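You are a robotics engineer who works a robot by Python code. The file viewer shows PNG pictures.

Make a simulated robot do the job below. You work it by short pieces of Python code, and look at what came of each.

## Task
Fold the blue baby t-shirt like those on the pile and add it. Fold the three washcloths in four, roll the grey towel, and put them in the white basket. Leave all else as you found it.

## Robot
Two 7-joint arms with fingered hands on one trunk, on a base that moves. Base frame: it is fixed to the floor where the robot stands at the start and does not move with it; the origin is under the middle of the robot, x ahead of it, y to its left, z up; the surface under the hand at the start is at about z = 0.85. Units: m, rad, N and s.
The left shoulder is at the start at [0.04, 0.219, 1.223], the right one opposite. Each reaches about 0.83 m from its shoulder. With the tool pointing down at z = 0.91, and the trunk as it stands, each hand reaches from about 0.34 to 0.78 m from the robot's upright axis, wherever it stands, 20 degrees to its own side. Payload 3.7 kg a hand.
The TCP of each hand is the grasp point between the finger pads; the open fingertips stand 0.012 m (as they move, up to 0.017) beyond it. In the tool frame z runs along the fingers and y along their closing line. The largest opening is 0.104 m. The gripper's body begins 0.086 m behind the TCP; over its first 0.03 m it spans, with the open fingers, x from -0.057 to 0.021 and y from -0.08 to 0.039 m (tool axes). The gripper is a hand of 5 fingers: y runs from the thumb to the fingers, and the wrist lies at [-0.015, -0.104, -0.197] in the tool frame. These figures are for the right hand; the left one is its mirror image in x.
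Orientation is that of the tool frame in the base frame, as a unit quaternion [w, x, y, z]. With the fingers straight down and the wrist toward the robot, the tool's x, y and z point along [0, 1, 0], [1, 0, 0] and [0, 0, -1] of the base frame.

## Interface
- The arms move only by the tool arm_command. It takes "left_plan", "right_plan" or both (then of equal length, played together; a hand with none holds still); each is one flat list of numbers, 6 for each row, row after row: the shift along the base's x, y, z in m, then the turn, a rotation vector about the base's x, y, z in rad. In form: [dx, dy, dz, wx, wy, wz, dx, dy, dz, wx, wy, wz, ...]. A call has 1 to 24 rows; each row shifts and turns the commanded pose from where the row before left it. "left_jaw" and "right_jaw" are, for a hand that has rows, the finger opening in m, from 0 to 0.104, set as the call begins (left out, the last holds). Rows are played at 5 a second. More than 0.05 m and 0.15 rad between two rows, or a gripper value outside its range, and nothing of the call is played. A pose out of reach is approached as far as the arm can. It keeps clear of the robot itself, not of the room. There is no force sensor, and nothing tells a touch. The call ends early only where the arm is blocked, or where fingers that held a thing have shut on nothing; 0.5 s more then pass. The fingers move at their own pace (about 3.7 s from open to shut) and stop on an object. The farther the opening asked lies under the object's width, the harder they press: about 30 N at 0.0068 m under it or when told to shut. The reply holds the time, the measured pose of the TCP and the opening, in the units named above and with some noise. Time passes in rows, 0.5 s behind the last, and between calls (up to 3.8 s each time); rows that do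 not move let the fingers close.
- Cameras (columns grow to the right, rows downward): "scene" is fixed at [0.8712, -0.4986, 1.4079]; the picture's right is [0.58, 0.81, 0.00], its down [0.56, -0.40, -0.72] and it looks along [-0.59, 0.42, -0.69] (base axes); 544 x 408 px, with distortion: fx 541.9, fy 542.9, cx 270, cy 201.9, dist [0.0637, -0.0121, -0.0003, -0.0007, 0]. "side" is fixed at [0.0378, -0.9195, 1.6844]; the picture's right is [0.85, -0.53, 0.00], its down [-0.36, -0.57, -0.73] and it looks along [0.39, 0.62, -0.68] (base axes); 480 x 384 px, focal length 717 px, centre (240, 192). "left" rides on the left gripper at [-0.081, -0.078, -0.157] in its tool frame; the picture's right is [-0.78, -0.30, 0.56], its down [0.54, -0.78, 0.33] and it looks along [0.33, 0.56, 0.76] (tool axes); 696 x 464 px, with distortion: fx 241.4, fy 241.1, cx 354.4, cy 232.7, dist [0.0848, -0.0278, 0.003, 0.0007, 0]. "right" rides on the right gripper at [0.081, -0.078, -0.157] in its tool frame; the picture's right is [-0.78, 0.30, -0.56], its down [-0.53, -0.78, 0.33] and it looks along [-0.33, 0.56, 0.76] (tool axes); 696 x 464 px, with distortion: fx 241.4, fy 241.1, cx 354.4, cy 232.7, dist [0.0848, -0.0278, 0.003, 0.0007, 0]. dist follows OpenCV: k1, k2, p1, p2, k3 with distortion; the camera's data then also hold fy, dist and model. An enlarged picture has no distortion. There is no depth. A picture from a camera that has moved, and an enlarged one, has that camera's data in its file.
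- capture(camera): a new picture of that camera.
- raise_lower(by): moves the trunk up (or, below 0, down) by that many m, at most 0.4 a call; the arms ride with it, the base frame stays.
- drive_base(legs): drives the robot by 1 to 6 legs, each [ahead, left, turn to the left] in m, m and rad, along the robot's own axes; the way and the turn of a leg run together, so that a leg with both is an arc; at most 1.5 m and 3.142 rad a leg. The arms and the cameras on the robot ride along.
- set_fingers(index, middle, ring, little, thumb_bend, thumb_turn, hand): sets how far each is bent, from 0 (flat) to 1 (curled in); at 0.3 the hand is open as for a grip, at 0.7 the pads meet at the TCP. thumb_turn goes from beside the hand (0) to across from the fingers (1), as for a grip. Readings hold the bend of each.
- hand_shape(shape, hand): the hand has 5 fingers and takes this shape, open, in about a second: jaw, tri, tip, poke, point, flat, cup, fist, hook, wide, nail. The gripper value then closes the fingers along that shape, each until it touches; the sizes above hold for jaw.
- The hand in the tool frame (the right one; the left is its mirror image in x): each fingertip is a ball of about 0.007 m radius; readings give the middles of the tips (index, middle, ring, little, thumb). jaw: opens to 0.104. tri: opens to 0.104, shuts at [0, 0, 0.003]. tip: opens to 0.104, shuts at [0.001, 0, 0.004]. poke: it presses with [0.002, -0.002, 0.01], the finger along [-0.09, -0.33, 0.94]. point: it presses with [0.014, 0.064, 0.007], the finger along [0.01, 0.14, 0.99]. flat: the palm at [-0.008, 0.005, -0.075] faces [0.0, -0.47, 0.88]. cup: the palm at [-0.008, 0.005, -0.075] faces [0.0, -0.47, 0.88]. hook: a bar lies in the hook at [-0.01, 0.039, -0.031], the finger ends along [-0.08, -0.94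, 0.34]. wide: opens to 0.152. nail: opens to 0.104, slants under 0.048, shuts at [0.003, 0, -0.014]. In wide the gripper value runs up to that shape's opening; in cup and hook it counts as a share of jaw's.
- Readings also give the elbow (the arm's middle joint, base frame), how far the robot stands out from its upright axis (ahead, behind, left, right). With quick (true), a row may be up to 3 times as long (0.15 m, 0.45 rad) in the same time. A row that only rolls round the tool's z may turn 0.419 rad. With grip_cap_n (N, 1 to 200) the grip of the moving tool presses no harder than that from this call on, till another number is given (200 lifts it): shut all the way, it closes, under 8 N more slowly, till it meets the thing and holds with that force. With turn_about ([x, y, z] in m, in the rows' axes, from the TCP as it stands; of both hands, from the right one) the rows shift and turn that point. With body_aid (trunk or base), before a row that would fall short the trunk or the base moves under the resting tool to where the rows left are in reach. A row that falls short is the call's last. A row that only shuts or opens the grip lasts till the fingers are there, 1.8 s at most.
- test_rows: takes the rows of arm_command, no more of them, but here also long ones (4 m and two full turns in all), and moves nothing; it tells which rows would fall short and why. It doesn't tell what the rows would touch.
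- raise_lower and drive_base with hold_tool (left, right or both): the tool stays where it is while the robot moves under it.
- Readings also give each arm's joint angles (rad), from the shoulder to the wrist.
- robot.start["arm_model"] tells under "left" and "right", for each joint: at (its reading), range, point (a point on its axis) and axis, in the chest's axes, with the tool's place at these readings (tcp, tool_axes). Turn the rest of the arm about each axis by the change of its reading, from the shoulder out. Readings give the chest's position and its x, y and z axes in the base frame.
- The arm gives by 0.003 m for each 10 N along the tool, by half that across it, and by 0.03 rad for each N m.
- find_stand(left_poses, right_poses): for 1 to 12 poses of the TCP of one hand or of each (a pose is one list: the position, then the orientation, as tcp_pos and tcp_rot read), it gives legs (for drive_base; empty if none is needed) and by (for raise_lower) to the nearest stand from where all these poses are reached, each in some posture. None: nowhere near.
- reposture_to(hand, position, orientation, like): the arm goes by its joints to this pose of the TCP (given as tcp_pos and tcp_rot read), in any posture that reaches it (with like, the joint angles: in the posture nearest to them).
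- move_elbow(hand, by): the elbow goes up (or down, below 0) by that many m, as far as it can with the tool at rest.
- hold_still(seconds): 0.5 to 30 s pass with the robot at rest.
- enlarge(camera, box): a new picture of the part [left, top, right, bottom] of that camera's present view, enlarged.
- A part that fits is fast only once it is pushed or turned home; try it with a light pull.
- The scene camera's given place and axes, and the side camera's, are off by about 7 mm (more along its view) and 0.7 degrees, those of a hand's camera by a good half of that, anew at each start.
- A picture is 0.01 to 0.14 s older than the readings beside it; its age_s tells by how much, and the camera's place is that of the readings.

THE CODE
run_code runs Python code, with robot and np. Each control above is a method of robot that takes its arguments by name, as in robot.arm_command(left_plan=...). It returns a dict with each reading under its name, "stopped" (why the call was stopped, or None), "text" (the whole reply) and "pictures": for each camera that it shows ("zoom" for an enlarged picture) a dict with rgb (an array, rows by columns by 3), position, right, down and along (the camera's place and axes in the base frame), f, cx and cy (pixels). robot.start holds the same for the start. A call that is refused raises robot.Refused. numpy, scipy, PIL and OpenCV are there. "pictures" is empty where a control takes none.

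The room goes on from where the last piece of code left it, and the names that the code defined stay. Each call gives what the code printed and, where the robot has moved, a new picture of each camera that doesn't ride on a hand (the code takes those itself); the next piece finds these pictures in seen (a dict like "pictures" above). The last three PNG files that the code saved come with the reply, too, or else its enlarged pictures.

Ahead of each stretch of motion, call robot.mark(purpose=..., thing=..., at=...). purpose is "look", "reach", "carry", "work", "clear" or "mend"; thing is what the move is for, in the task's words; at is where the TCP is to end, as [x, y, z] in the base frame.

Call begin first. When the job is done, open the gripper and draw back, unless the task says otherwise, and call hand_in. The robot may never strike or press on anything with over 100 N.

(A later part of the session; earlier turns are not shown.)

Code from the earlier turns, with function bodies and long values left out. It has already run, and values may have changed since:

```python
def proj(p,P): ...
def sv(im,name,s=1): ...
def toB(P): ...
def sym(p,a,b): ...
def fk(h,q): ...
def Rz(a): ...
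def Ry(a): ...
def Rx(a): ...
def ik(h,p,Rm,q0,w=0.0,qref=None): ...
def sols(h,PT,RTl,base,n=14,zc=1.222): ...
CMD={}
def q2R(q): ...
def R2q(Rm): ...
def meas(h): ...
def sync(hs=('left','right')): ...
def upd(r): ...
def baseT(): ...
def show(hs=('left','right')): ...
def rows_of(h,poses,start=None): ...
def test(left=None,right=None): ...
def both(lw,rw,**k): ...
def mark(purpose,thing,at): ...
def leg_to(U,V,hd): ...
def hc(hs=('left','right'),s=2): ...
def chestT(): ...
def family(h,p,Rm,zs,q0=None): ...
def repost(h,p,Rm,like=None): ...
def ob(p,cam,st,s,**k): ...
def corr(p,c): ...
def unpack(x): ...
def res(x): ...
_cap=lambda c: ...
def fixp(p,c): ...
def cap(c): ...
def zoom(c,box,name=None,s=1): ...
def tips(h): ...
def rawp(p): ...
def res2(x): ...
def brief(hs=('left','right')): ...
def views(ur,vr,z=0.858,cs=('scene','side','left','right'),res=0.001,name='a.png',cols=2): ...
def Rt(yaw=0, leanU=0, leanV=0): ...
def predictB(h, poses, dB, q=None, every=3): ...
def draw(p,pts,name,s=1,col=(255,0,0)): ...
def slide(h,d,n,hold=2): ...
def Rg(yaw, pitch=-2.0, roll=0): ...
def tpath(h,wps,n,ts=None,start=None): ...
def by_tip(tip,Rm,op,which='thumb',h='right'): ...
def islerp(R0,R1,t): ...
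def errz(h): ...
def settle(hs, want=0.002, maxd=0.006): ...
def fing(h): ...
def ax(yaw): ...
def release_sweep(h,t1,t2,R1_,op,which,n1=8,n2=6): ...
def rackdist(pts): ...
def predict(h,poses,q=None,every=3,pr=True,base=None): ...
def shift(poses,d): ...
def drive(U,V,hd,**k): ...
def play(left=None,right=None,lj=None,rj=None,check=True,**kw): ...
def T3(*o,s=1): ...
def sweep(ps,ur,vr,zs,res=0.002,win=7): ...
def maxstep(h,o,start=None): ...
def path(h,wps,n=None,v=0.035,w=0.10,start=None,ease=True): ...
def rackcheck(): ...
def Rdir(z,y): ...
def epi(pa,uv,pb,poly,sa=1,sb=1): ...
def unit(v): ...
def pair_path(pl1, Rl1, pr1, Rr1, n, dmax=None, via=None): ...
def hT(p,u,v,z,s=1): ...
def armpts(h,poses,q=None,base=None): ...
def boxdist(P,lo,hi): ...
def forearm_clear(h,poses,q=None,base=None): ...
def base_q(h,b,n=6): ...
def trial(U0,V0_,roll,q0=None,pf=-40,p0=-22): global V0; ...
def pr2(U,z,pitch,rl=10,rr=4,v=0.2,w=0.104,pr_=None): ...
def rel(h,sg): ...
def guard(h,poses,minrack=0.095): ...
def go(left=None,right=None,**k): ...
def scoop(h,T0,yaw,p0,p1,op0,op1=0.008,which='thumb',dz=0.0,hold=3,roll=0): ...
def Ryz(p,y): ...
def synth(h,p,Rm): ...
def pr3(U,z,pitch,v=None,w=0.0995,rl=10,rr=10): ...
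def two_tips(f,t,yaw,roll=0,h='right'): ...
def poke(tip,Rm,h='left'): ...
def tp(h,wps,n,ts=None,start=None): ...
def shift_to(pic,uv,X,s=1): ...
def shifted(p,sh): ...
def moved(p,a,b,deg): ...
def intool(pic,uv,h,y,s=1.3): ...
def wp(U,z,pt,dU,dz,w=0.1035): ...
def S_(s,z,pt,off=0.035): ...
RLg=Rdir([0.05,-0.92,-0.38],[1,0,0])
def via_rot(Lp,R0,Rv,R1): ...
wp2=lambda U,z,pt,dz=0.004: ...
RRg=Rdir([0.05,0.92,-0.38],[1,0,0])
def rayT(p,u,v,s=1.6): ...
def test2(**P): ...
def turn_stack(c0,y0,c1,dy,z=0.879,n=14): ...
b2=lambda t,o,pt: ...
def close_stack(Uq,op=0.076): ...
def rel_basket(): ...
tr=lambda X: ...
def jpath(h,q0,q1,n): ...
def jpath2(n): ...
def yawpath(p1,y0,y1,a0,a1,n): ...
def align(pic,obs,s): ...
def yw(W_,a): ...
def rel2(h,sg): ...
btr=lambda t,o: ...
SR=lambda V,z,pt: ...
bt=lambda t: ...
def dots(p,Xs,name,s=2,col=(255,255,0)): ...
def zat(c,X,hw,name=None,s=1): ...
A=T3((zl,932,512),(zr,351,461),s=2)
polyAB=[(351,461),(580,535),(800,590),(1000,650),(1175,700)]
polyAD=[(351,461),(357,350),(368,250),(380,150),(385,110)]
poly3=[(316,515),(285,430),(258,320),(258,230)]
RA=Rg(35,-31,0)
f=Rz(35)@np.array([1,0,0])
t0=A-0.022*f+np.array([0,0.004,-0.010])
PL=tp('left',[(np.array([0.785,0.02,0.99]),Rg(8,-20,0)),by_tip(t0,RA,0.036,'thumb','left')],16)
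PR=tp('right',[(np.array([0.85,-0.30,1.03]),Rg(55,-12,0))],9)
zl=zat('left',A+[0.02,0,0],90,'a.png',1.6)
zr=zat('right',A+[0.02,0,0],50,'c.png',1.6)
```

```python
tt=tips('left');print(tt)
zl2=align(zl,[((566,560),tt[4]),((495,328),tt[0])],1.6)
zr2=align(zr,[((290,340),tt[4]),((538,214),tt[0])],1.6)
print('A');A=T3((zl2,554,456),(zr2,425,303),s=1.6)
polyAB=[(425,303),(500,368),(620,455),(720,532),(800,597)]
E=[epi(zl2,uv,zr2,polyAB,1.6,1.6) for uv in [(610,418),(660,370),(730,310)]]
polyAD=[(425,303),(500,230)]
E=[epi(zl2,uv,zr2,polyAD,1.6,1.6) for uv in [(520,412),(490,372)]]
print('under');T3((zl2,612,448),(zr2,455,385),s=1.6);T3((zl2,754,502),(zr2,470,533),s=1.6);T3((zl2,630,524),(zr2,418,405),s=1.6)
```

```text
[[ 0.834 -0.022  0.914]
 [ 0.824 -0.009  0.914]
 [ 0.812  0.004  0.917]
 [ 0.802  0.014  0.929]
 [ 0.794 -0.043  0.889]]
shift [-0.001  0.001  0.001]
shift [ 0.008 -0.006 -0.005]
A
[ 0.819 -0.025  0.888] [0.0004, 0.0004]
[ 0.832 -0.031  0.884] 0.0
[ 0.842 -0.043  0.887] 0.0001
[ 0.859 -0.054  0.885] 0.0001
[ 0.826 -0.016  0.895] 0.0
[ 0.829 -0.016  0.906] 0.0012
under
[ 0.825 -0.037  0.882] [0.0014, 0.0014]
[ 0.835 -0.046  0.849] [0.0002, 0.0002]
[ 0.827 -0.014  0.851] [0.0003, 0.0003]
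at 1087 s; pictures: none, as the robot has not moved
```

```python
RA=Rg(35,-34,0)
PL=tp('left',[by_tip(t,RA,0.042,'thumb','left') for t in [(0.806,-0.031,0.878),(0.818,-0.024,0.877),(0.825,-0.021,0.886),(0.830,-0.021,0.895)]],9)
print(test2(left=PL))
go(left=PL,lj=0.042)
brief(['left'])
zl=zat('left',A+[0.02,0,0],90,'a.png',1.6);zr=zat('right',A+[0.02,0,0],50,'c.png',1.6)
```

```text
every row is in reach
left rack 0.215 pile 0.080 board 0.148 end elb [0.52 0.13 1.1 ] q [ 1.18 -0.01 -1.65  1.    0.05 -1.57  1.86]
left cmd [0.848, -0.0084, 0.9134] err [-0.2 -0.8  0.3] rot [-0.   0.2  0.2] open 0.0408 tipz [0.926, 0.9263, 0.9286, 0.9414, 0.8951] [0.54, 0.54, 0.54, 0.54, 0.54, 1.0]
at 1089 s; pictures: scene, side, a.png, c.png
```

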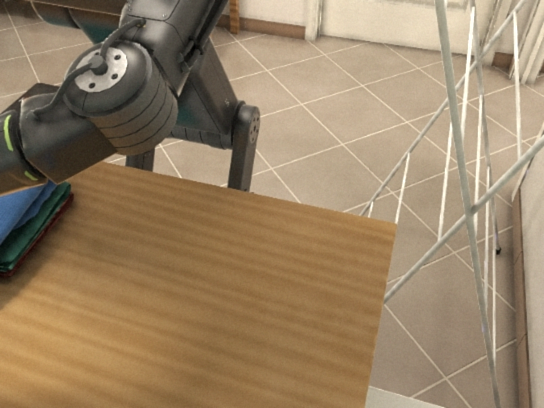

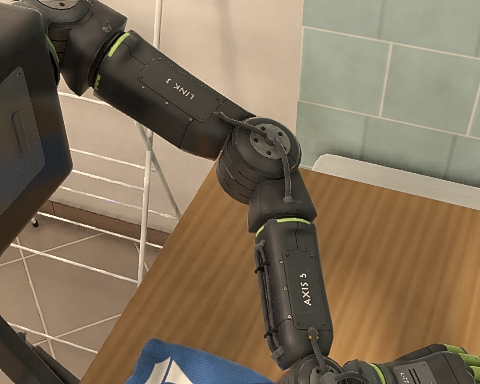

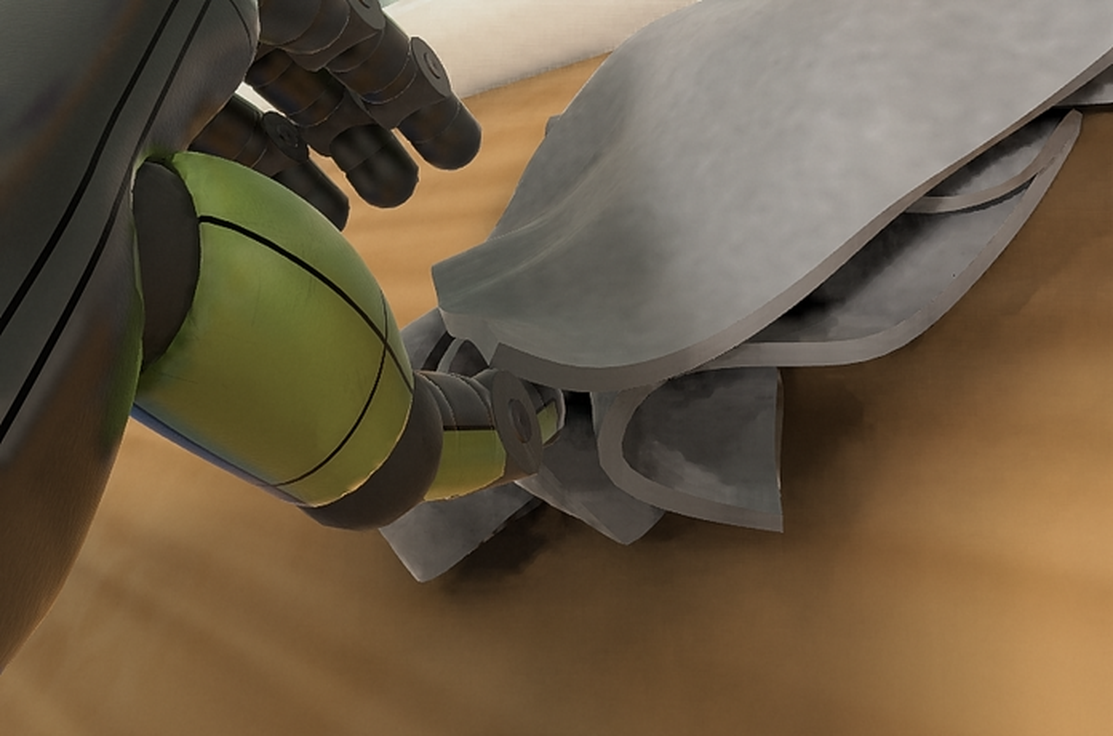

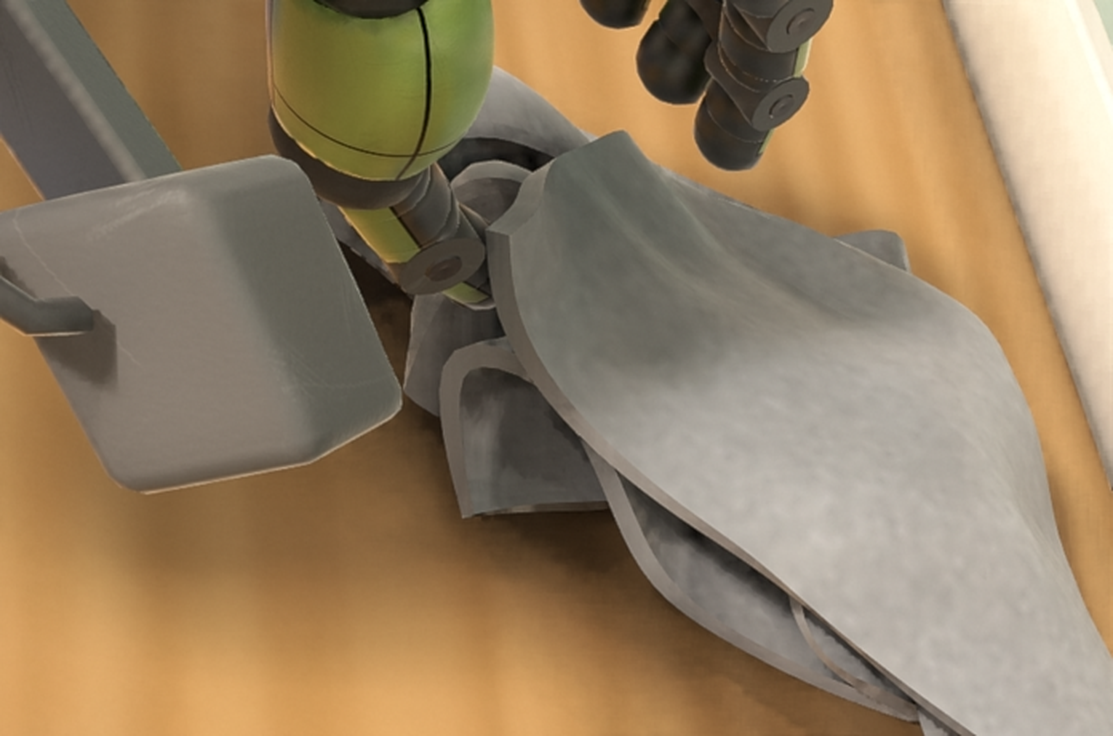

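```python
PL=tp('left',[by_tip(t,RA,0.042,'thumb','left') for t in [(0.838,-0.020,0.891),(0.846,-0.019,0.891)]],4)
go(left=PL)
zl=zat('left',A+[0.03,0,0.01],90,'a.png',1.6);zr=zat('right',A+[0.03,0,0.01],50,'c.png',1.6)
```

```text
left rack 0.215 pile 0.105 board 0.162 end elb [0.52 0.11 1.1 ] q [ 1.19 -0.05 -1.67  0.89  0.06 -1.5   1.86]
at 1090 s; pictures: scene, side, a.png, c.png
```

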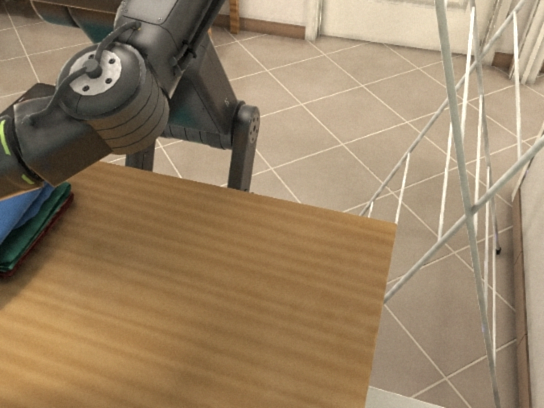

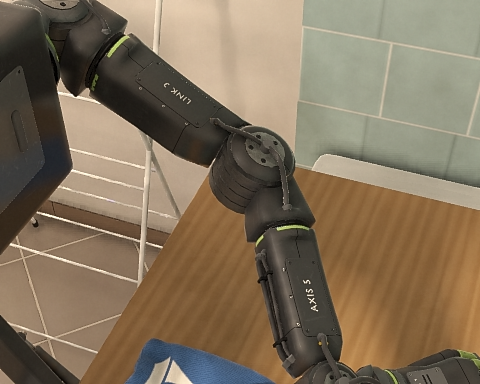

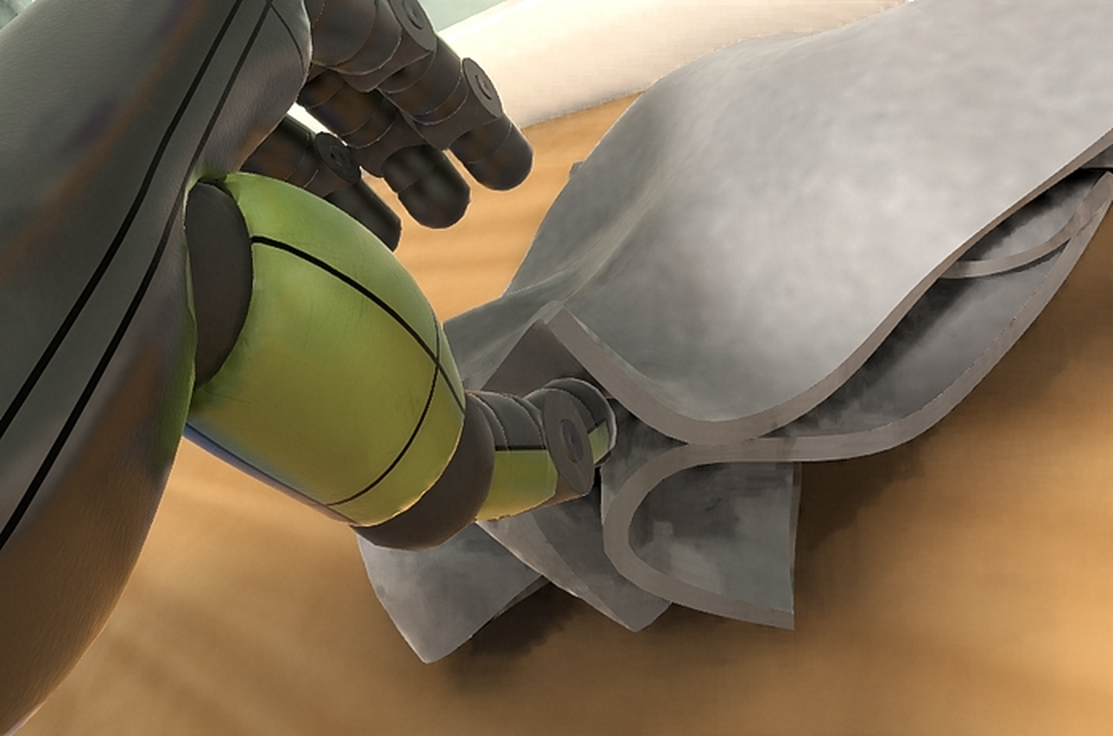

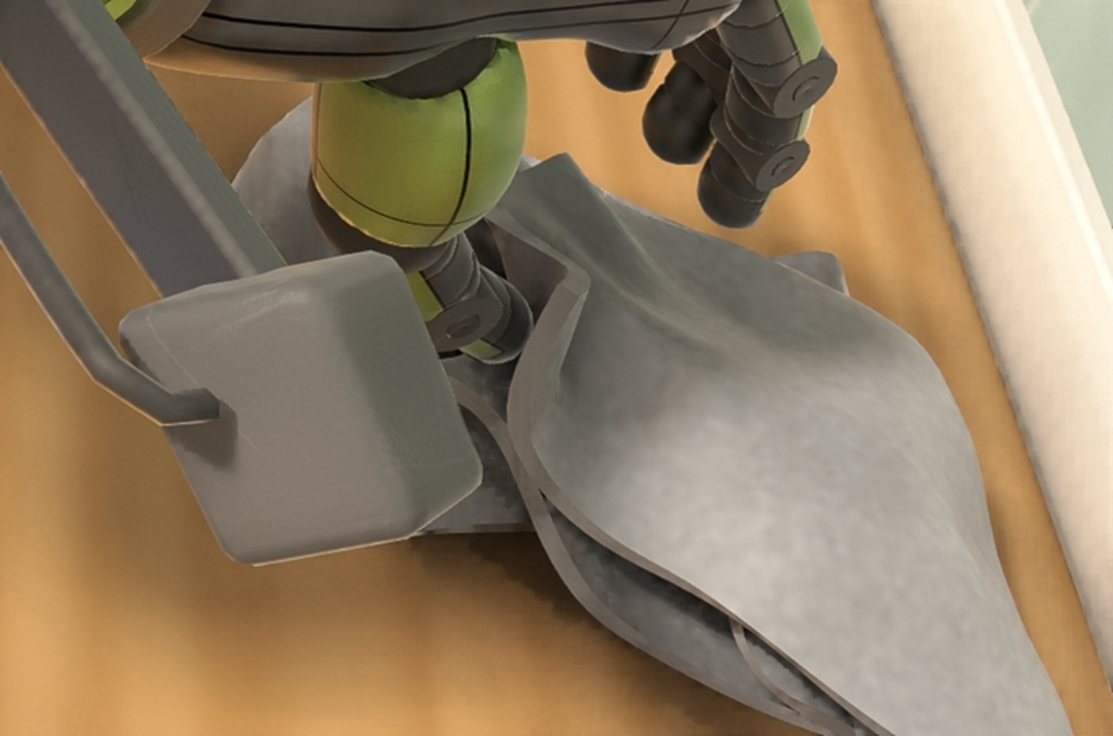

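```python
PL=[by_tip((0.847,-0.019,0.892),RA,op,'thumb','left') for op in [0.038,0.032,0.026,0.02,0.014,0.008,0.004,0.003,0.003]]
go(left=PL,lj=0.0)
brief(['left'])
zl=zat('left',CMD['left'][0],70,'a.png',1.6);zr=zat('right',CMD['left'][0],40,'c.png',1.6)
```

```text
left rack 0.214 pile 0.095 board 0.152 end elb [0.52 0.11 1.09] q [ 1.13 -0.06 -1.62  0.9  -0.01 -1.53  1.85]
left cmd [0.8517, -0.0157, 0.8995] err [ 0.2 -1.6  0.3] rot [-0.   0.2  0.2] open 0.0 tipz [0.8985, 0.8992, 0.8987, 0.911, 0.8912] [0.69, 0.71, 0.72, 0.72, 0.7, 1.0]
at 1093 s; pictures: scene, side, a.png, c.png
```

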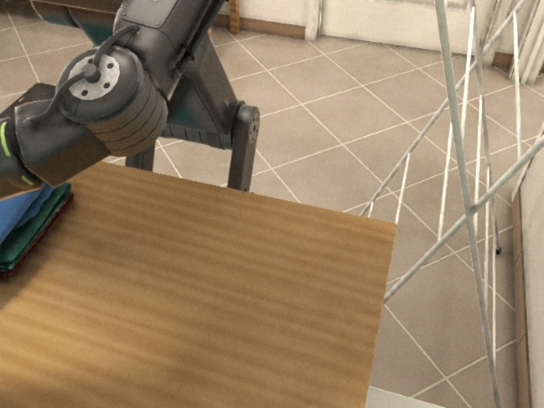

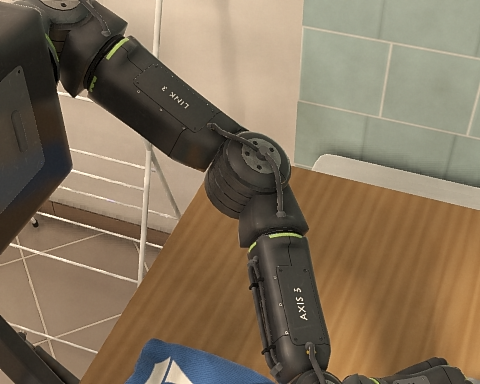

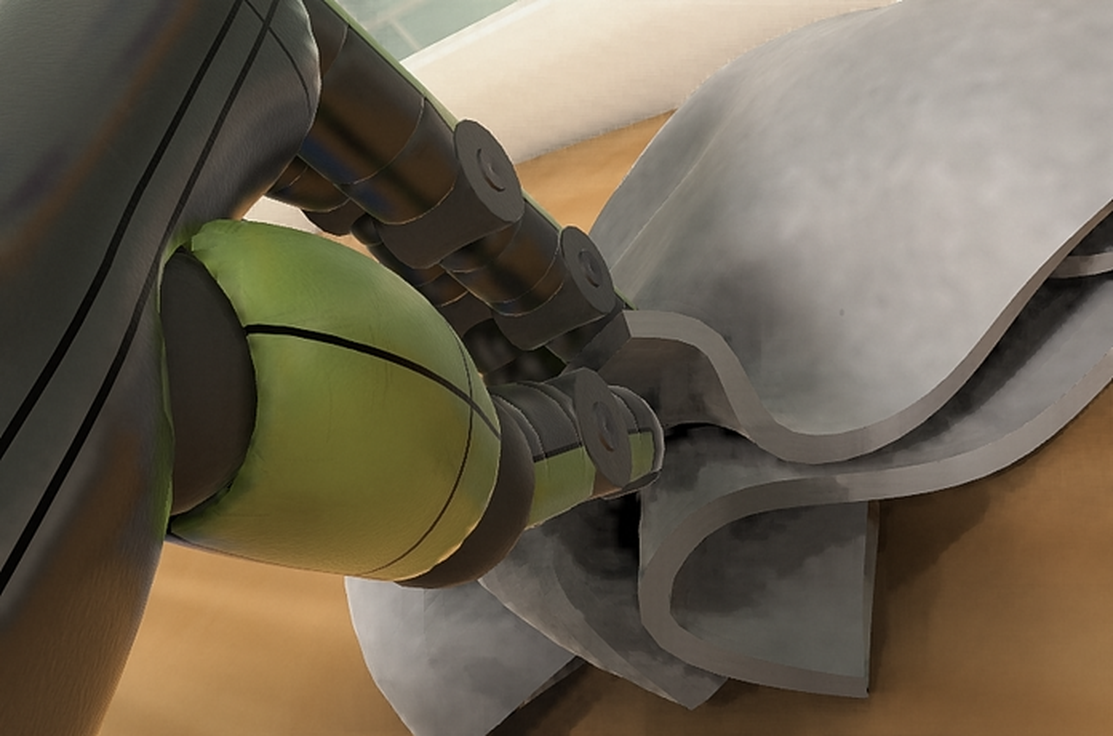

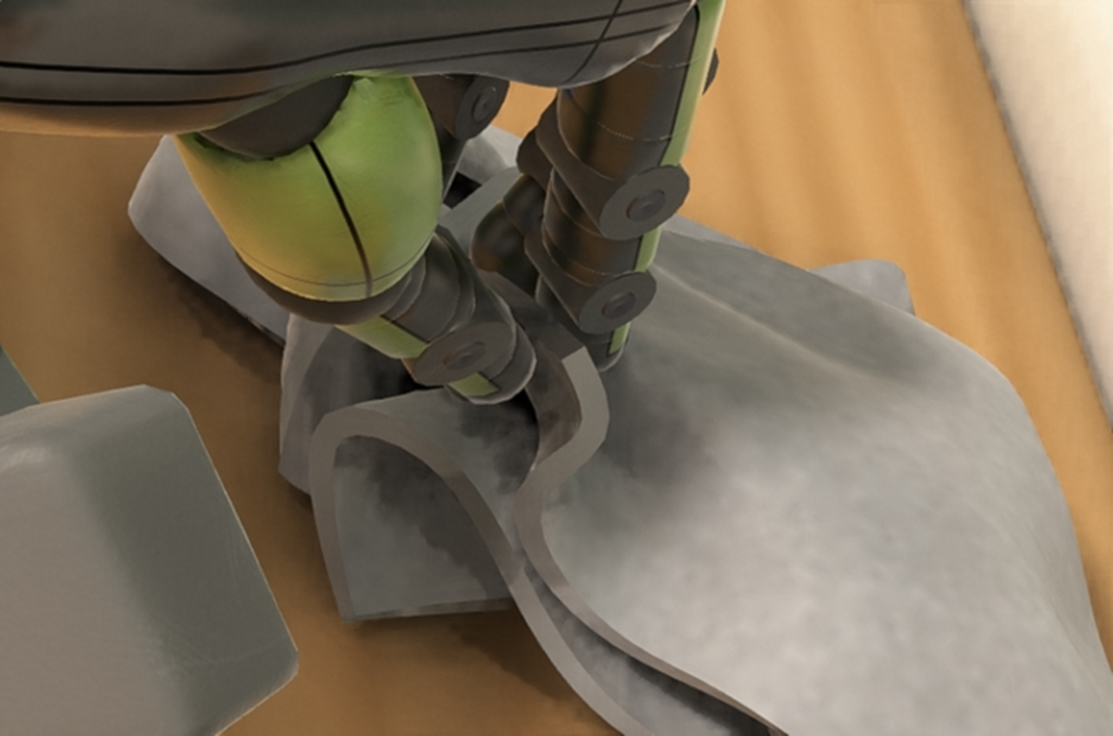

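```python
mark('work','grey towel',[0.70,0.15,1.15])
p0=CMD['left'][0].copy()
PL=tp('left',[(p0+np.array([-0.008,0,0.025]),Rg(33,-32,0)),(p0+np.array([-0.025,0.008,0.06]),Rg(28,-26,0))],6)
go(left=PL)
brief(['left'])
zl=zat('left',CMD['left'][0],70,'a.png',1.6);zr=zat('right',CMD['left'][0]+[0.02,0,-0.02],55,'c.png',1.6)
```

```text
left rack 0.214 pile 0.100 board 0.158 end elb [0.53 0.18 1.12] q [ 1.23  0.17 -1.52  1.34  0.14 -1.61  1.68]
left cmd [0.8267, -0.0077, 0.9595] err [-0.1 -1.2  0.6] rot [ 0.1  0.1 -0.1] open 0.0 tipz [0.9576, 0.9578, 0.9589, 0.9721, 0.9519] [0.69, 0.71, 0.72, 0.72, 0.7, 1.0]
at 1094 s; pictures: scene, side, a.png, c.png
```

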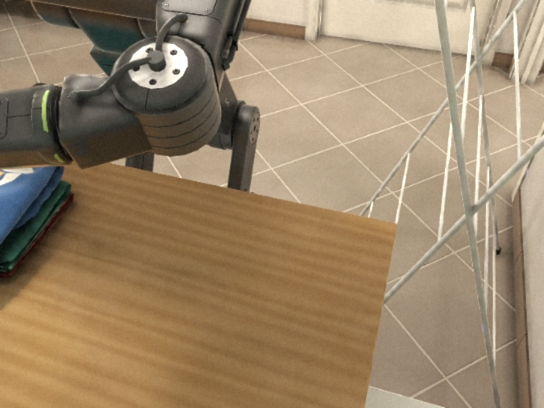

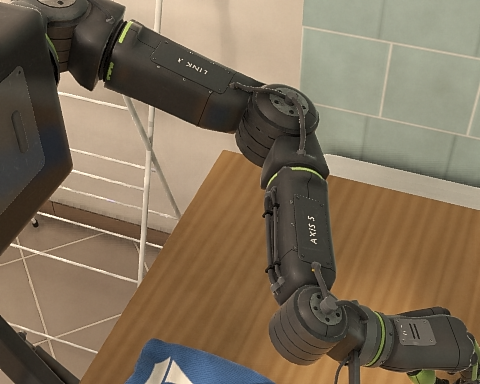

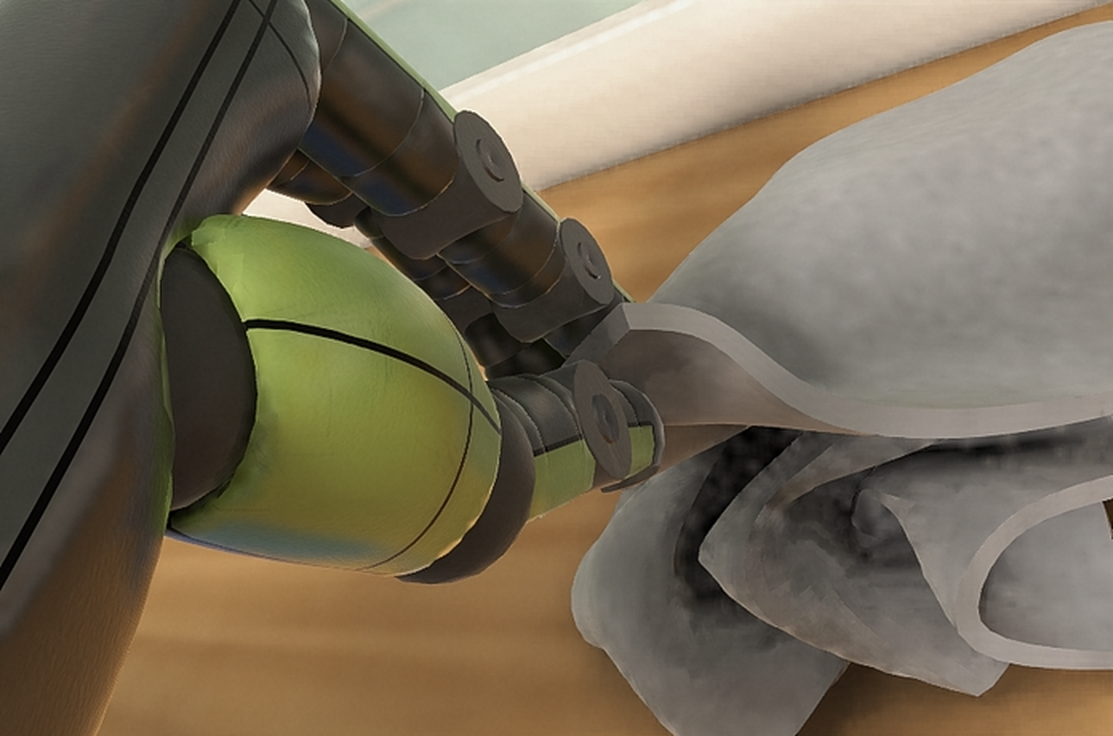

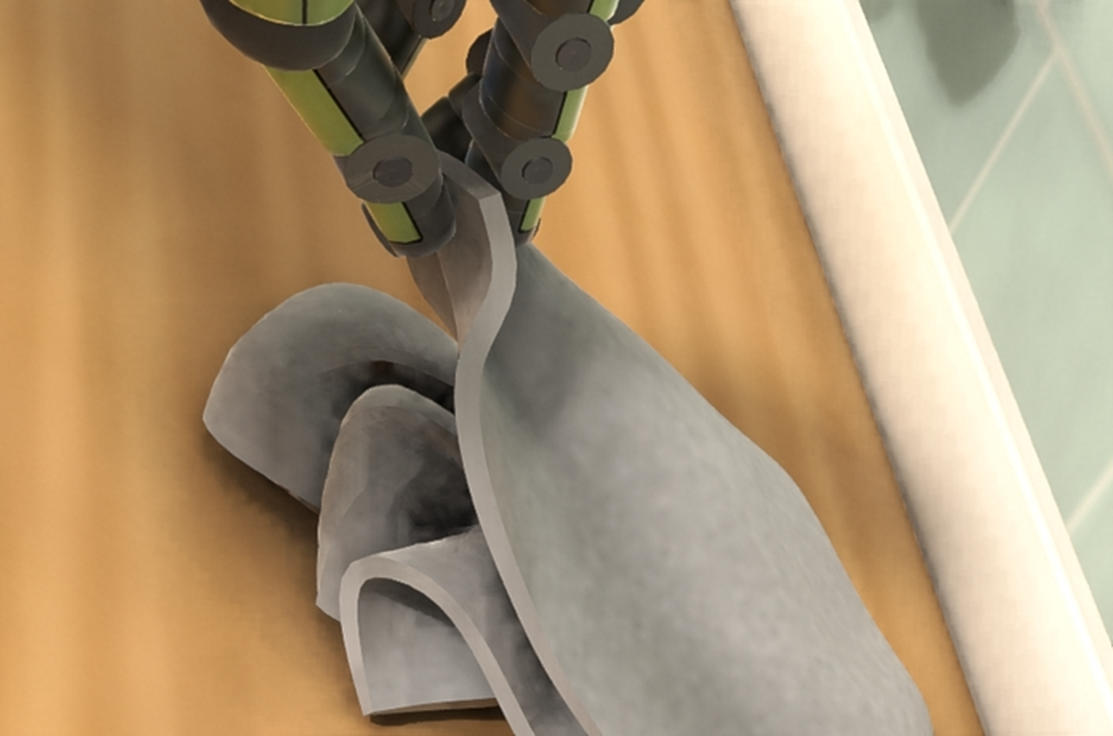

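```python
PL=tp('left',[(np.array([0.80,0.03,1.04]),Rg(15,-20,0)),(np.array([0.76,0.09,1.13]),Rg(5,-20,0))],12)
print(test2(left=PL))
go(left=PL)
brief(['left'])
zl=cap('left');sv(zl['rgb'],'a.png',1.6);zr=zat('right',[0.83,0.02,0.98],130,'c.png',1.6)
```

```text
every row is in reach
left rack 0.212 pile 0.178 board 0.250 end elb [0.48 0.35 1.21] q [ 1.47  0.74 -1.26  1.97  0.65 -1.49  1.21]
left cmd [0.76, 0.09, 1.13] err [-0.3 -0.7  0.6] rot [-0.  -0.1 -0.1] open 0.0 tipz [1.1276, 1.1282, 1.1292, 1.1428, 1.1232] [0.69, 0.71, 0.72, 0.72, 0.7, 1.0]
at 1098 s; pictures: scene, side, a.png, c.png
```

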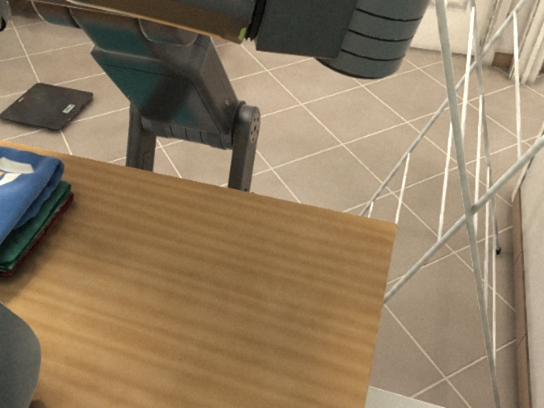

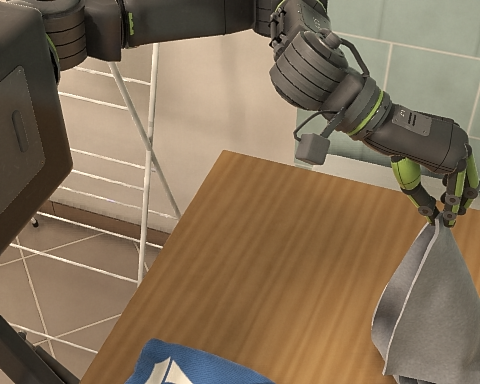

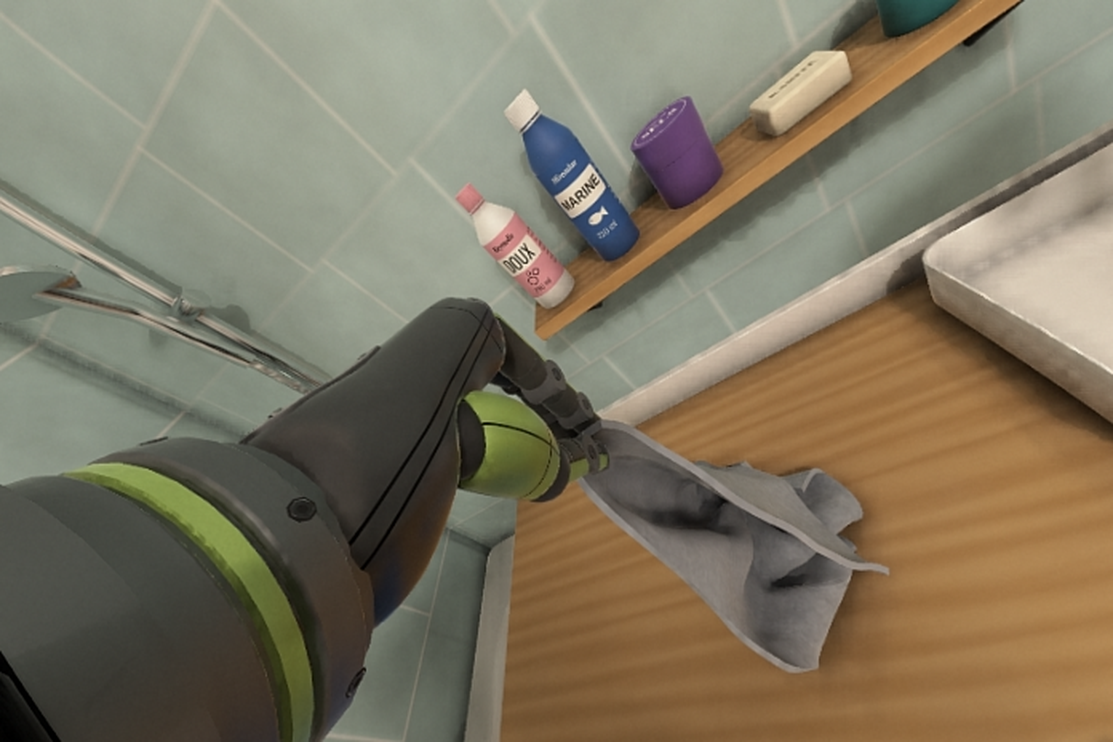

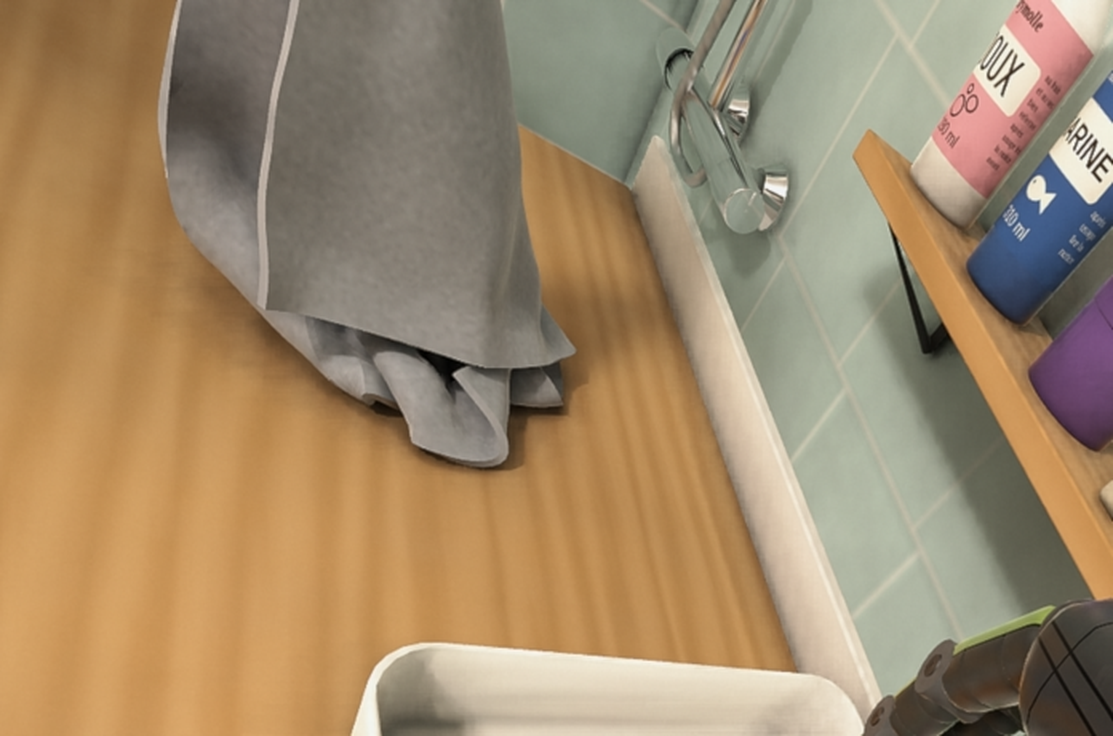

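```python
print('B');B=T3((zl,888,571),(zr,266,308),s=1.6)
print(B-CMD['left'][0],np.linalg.norm(B-CMD['left'][0]))
polyL=[(888,571),(855,564),(800,533),(740,497),(680,458),(620,422)]
E=[epi(zr,uv,zl,polyL,1.6,1.6) for uv in [(265,230),(275,130),(297,10)]]
zs=cap('side');zs=zoom('side',[340,190,480,384],'a.png',1.6)
print(RRg,RLg)
```

```text
B
[0.733 0.004 0.922] [0.0054, 0.0054]
[-0.027 -0.086 -0.208] 0.2264586457753822
[0.727 0.004 0.954] 0.0013
[0.727 0.017 0.985] 0.0001
[0.731 0.027 1.022] 0.0001
[[ 0.     0.999  0.05 ]
 [ 0.382 -0.046  0.923]
 [ 0.924  0.019 -0.381]] [[ 0.     0.999  0.05 ]
 [ 0.382  0.046 -0.923]
 [-0.924  0.019 -0.381]]
at 1099 s; pictures: a.png
```

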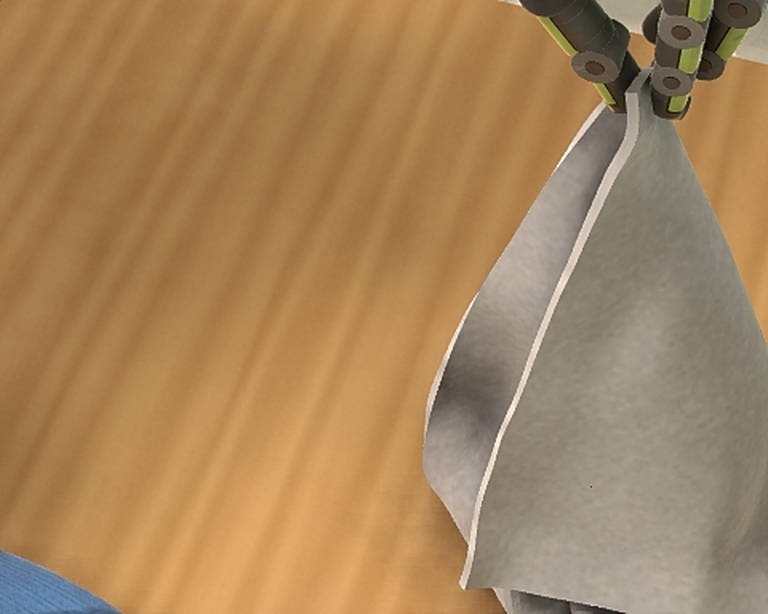

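```python
B2=T3((zs,468,587),(zr,266,308),s=1.6)
B3=T3((zs,468,587),(zl,888,571),s=1.6)
polyR=[(266,308),(330,320),(400,342),(460,364),(520,367),(575,350)]
E=[epi(zs,uv,zr,polyR,1.6,1.6) for uv in [(530,593),(600,607)]]
polyL=[(888,571),(860,560),(840,537)]
E=[epi(zr,uv,zl,polyL,1.6,1.6) for uv in [(330,320),(400,342)]]
zoom('left',[480,300,580,400],'a.png',1.6)
```

```text
[ 0.734 -0.016  0.933] [0.0061, 0.0061]
[0.742 0.004 0.906] [0.0027, 0.0027]
[ 0.763 -0.015  0.939] 0.0
[ 0.789 -0.009  0.934] 0.0
[0.751 0.016 0.916] 0.0
[0.774 0.02  0.912] 0.0047
at 1099 s; pictures: a.png
```

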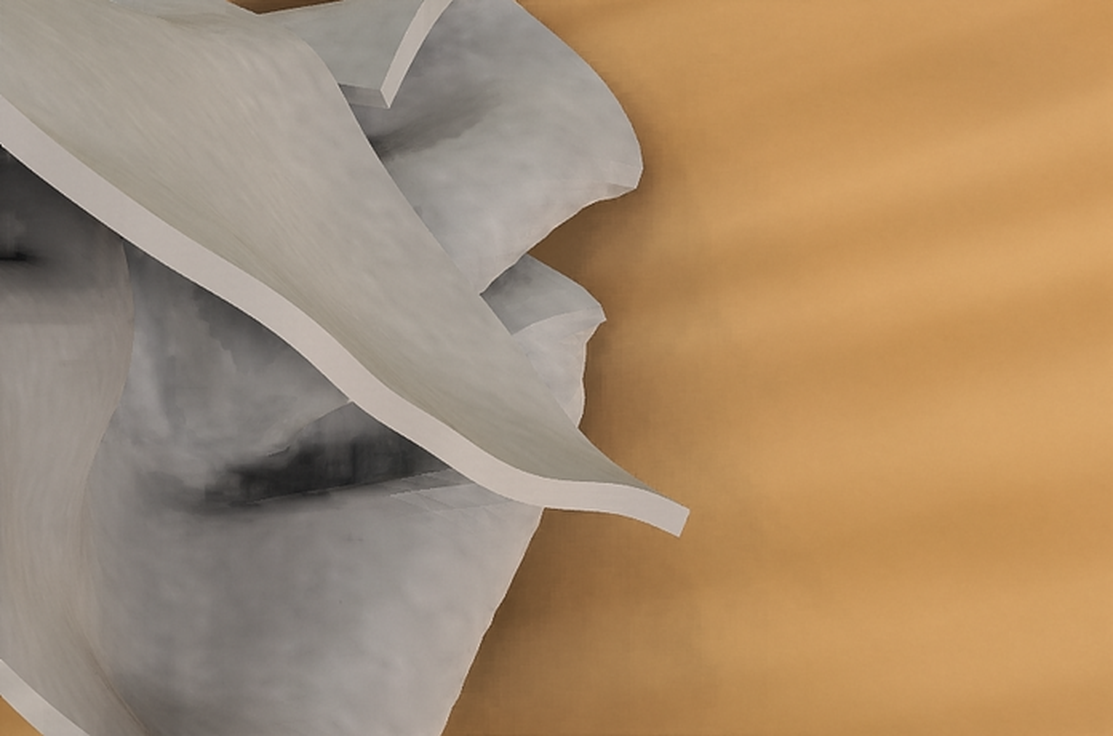

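```python
for pos,yaw,pit,rol in [((0.66,0.20,1.24),55,-12,0),((0.66,0.20,1.24),60,-10,-15),((0.68,0.18,1.23),65,-5,-15),((0.68,0.18,1.23),70,0,-20)]:
    PL=tp('left',[(np.array(pos),Rg(yaw,pit,rol))],12)
    print(pos,yaw,pit,rol,test2(left=PL)[:200]);predict('left',PL,every=0)
for yw in [0,-15,-30]:
    PR=tp('right',[(np.array([0.76,-0.17,1.06]),islerp(CMD['right'][1],Rz(yw)@RRg,0.5)),(np.array([0.66,0.0,1.05]),Rz(yw)@RRg)],16)
    print(yw,test2(right=PR)[:200]);predict('right',PR,every=0)
```

```text
(0.66, 0.2, 1.24) 55 -12 0 every row is in reach
left rack 0.196 worst err 0.0000 lowest elbow over board 1.21 end elb [0.421 0.345 1.386] q [ 2.29  0.72 -1.83  1.9   1.33 -1.98  1.88]
(0.66, 0.2, 1.24) 60 -10 -15 every row is in reach
left rack 0.191 worst err 0.0000 lowest elbow over board 1.21 end elb [0.414 0.376 1.348] q [ 2.16  0.86 -1.64  2.03  1.22 -1.98  2.05]
(0.68, 0.18, 1.23) 65 -5 -15 every row is in reach
left rack 0.200 worst err 0.0000 lowest elbow over board 1.21 end elb [0.437 0.354 1.35 ] q [ 2.12  0.76 -1.64  1.9   1.28 -1.98  2.14]
(0.68, 0.18, 1.23) 70 0 -20 every row is in reach
left rack 0.200 worst err 0.0000 lowest elbow over board 1.21 end elb [0.435 0.362 1.34 ] q [ 2.08  0.79 -1.58  1.91  1.29 -1.98  2.26]
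0 every row is in reach
right rack 0.611 worst err 0.0001 lowest elbow over board 1.01 end elb [ 0.421 -0.429  1.009] q [ 0.66  0.51 -0.92  2.06  0.44 -0.76  1.75]
-15 every row is in reach
right rack 0.611 worst err 0.0001 lowest elbow over board 0.97 end elb [ 0.395 -0.381  0.967] q [ 0.51  0.34 -0.87  2.15  0.02 -1.04  1.92]
-30 every row is in reach
right rack 0.572 worst err 0.0001 lowest elbow over board 0.94 end elb [ 0.375 -0.325  0.944] q [ 0.42  0.16 -0.91  2.16 -0.35 -1.28  2.02]
at 1099 s; pictures: scene, side
```

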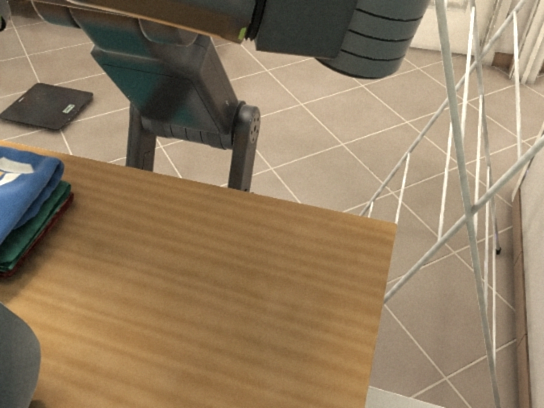

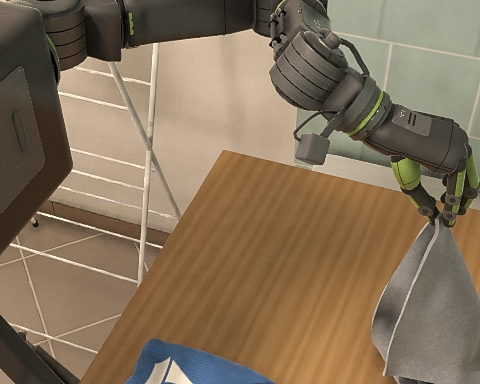

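```python
for pos,yaw,pit,rol in [((0.76,0.16,1.22),55,-12,-15),((0.77,0.16,1.22),60,-8,-20)]:
    PL=tp('left',[(np.array(pos),Rg(yaw,pit,rol))],12)
    print(pos,yaw,pit,rol,test2(left=PL)[:200]);predict('left',PL,every=0)
for yw in [-10,-25]:
    PR=tp('right',[(np.array([0.79,-0.17,1.05]),islerp(CMD['right'][1],Rz(yw)@RRg,0.5)),(np.array([0.74,-0.02,1.04]),Rz(yw)@RRg),(np.array([0.77,0.08,1.02]),Rz(yw)@RRg)],16)
    print(yw,test2(right=PR)[:200]);predict('right',PR,every=0)
    try: guard('right',PR)
    except Exception as e: print(e)
```

```text
(0.76, 0.16, 1.22) 55 -12 -15 every row is in reach
left rack 0.211 worst err 0.0000 lowest elbow over board 1.21 end elb [0.491 0.322 1.278] q [ 1.75  0.63 -1.3   1.72  0.82 -1.98  1.78]
(0.77, 0.16, 1.22) 60 -8 -20 every row is in reach
left rack 0.211 worst err 0.0000 lowest elbow over board 1.21 end elb [0.495 0.319 1.267] q [ 1.7   0.62 -1.23  1.68  0.8  -1.98  1.85]
-10 every row is in reach
right rack 0.611 worst err 0.0001 lowest elbow over board 0.99 end elb [ 0.455 -0.304  0.997] q [ 0.72  0.1  -0.89  1.53  0.18 -0.7   1.76]
right rack 0.611 pile 0.101 board 0.138 end elb [ 0.45 -0.3   1.  ] q [ 0.72  0.1  -0.89  1.53  0.18 -0.7   1.76]
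-25 every row is in reach
right rack 0.611 worst err 0.0001 lowest elbow over board 0.96 end elb [ 0.427 -0.26   0.976] q [ 0.61 -0.05 -0.85  1.57 -0.25 -0.91  1.99]
right rack 0.611 pile 0.068 board 0.111 end elb [ 0.43 -0.26  0.98] q [ 0.61 -0.05 -0.85  1.57 -0.25 -0.91  1.99]
too close
at 1099 s; pictures: scene, side
```

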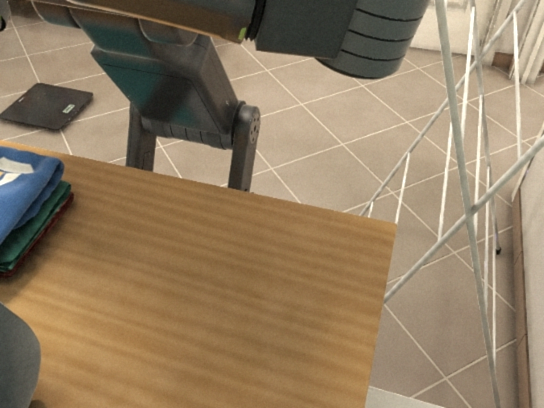

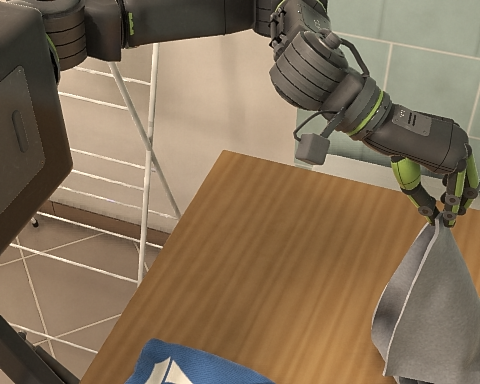

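```python
PL=tp('left',[(np.array([0.78,0.115,1.24]),Rg(55,-18,-22))],16)
Rr=Rz(-15)@RRg
PR=tp('right',[(np.array([0.81,-0.20,1.05]),islerp(CMD['right'][1],Rr,0.5)),(np.array([0.77,-0.075,1.055]),Rr)],16)
print(test2(left=PL,right=PR),len(PL),len(PR))
mark('reach','grey towel',PR[-1][0])
go(left=PL,right=PR,rj=0.04)
brief()
zl=cap('left');sv(zl['rgb'],'a.png',1.6);zr=cap('right');sv(zr['rgb'],'c.png',1.6)
```

```text
every row is in reach 16 16
left rack 0.212 pile 0.379 board 0.353 end elb [0.51 0.29 1.27] q [ 1.7   0.51 -1.25  1.71  0.63 -1.98  1.81]
right rack 0.611 pile 0.179 board 0.167 end elb [ 0.43 -0.43  1.02] q [ 0.7   0.51 -0.79  1.85  0.4  -0.75  1.79]
left cmd [0.78, 0.115, 1.24] err [-0.9 -0.9  0.4] rot [0.4 0.3 0. ] open 0.0 tipz [1.2397, 1.2352, 1.2296, 1.2369, 1.2333] [0.69, 0.71, 0.72, 0.72, 0.7, 1.0]
right cmd [0.77, -0.075, 1.055] err [ 0.4 -1.2 -0.3] rot [ 0.  -0.3 -0.1] open 0.0384 tipz [1.0596, 1.0435, 1.0299, 1.021, 1.053] [0.55, 0.55, 0.54, 0.55, 0.56, 1.0]
at 1104 s; pictures: scene, side, a.png, c.png
```

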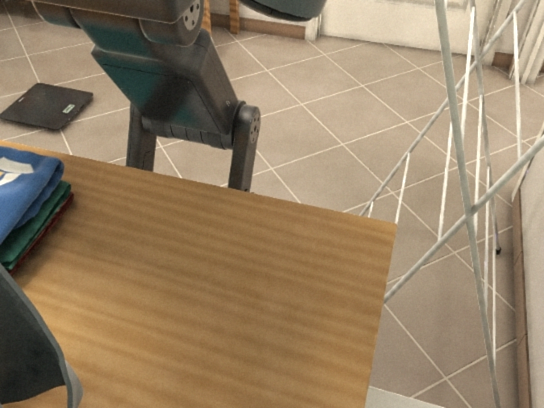

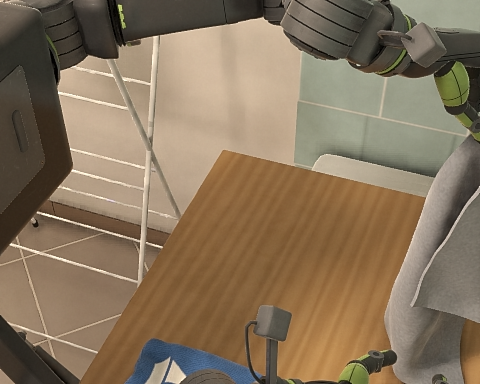

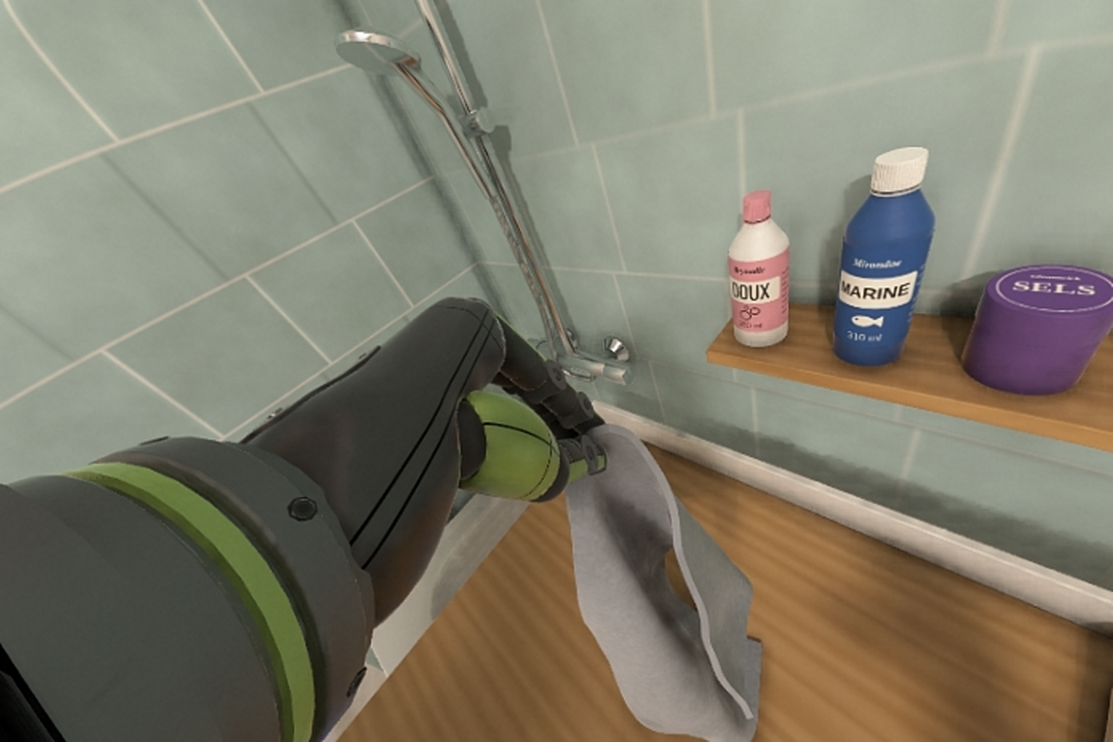

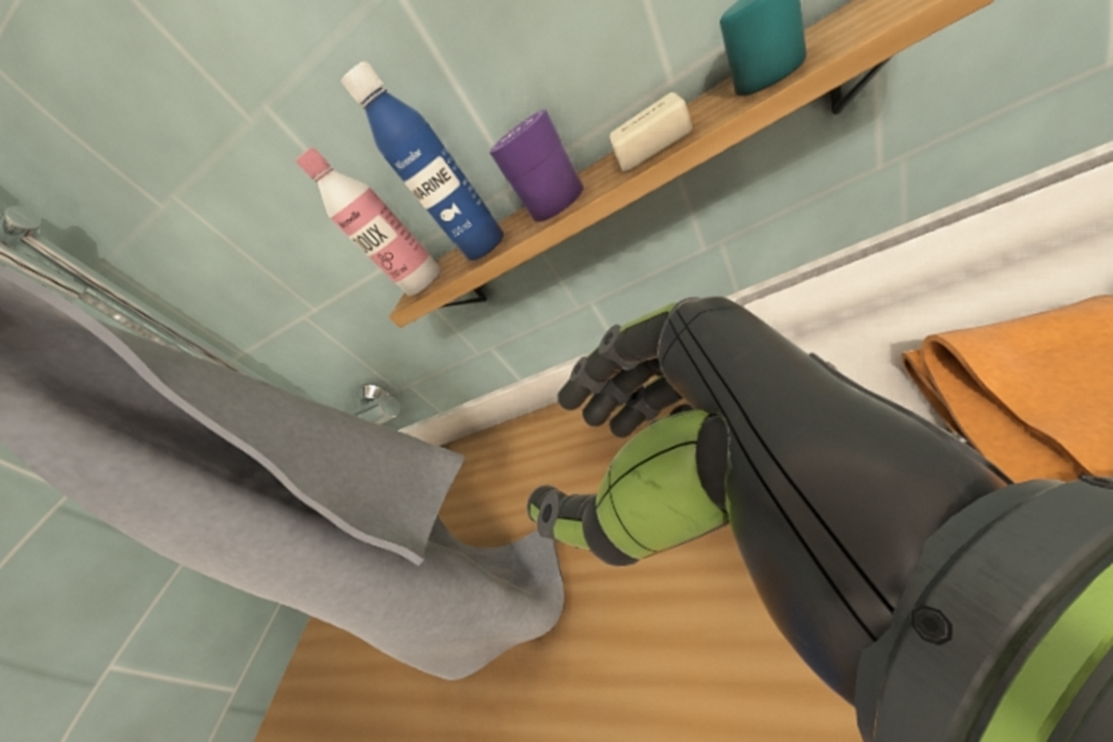

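```python
zl=zoom('left',[380,320,520,464],'a.png',1.6);zr=zoom('right',[190,250,370,380],'c.png',1.6);zs=zoom('side',[380,200,480,384],'b.png',1.6)
```

```text
at 1110 s; pictures: a.png, c.png, b.png
```

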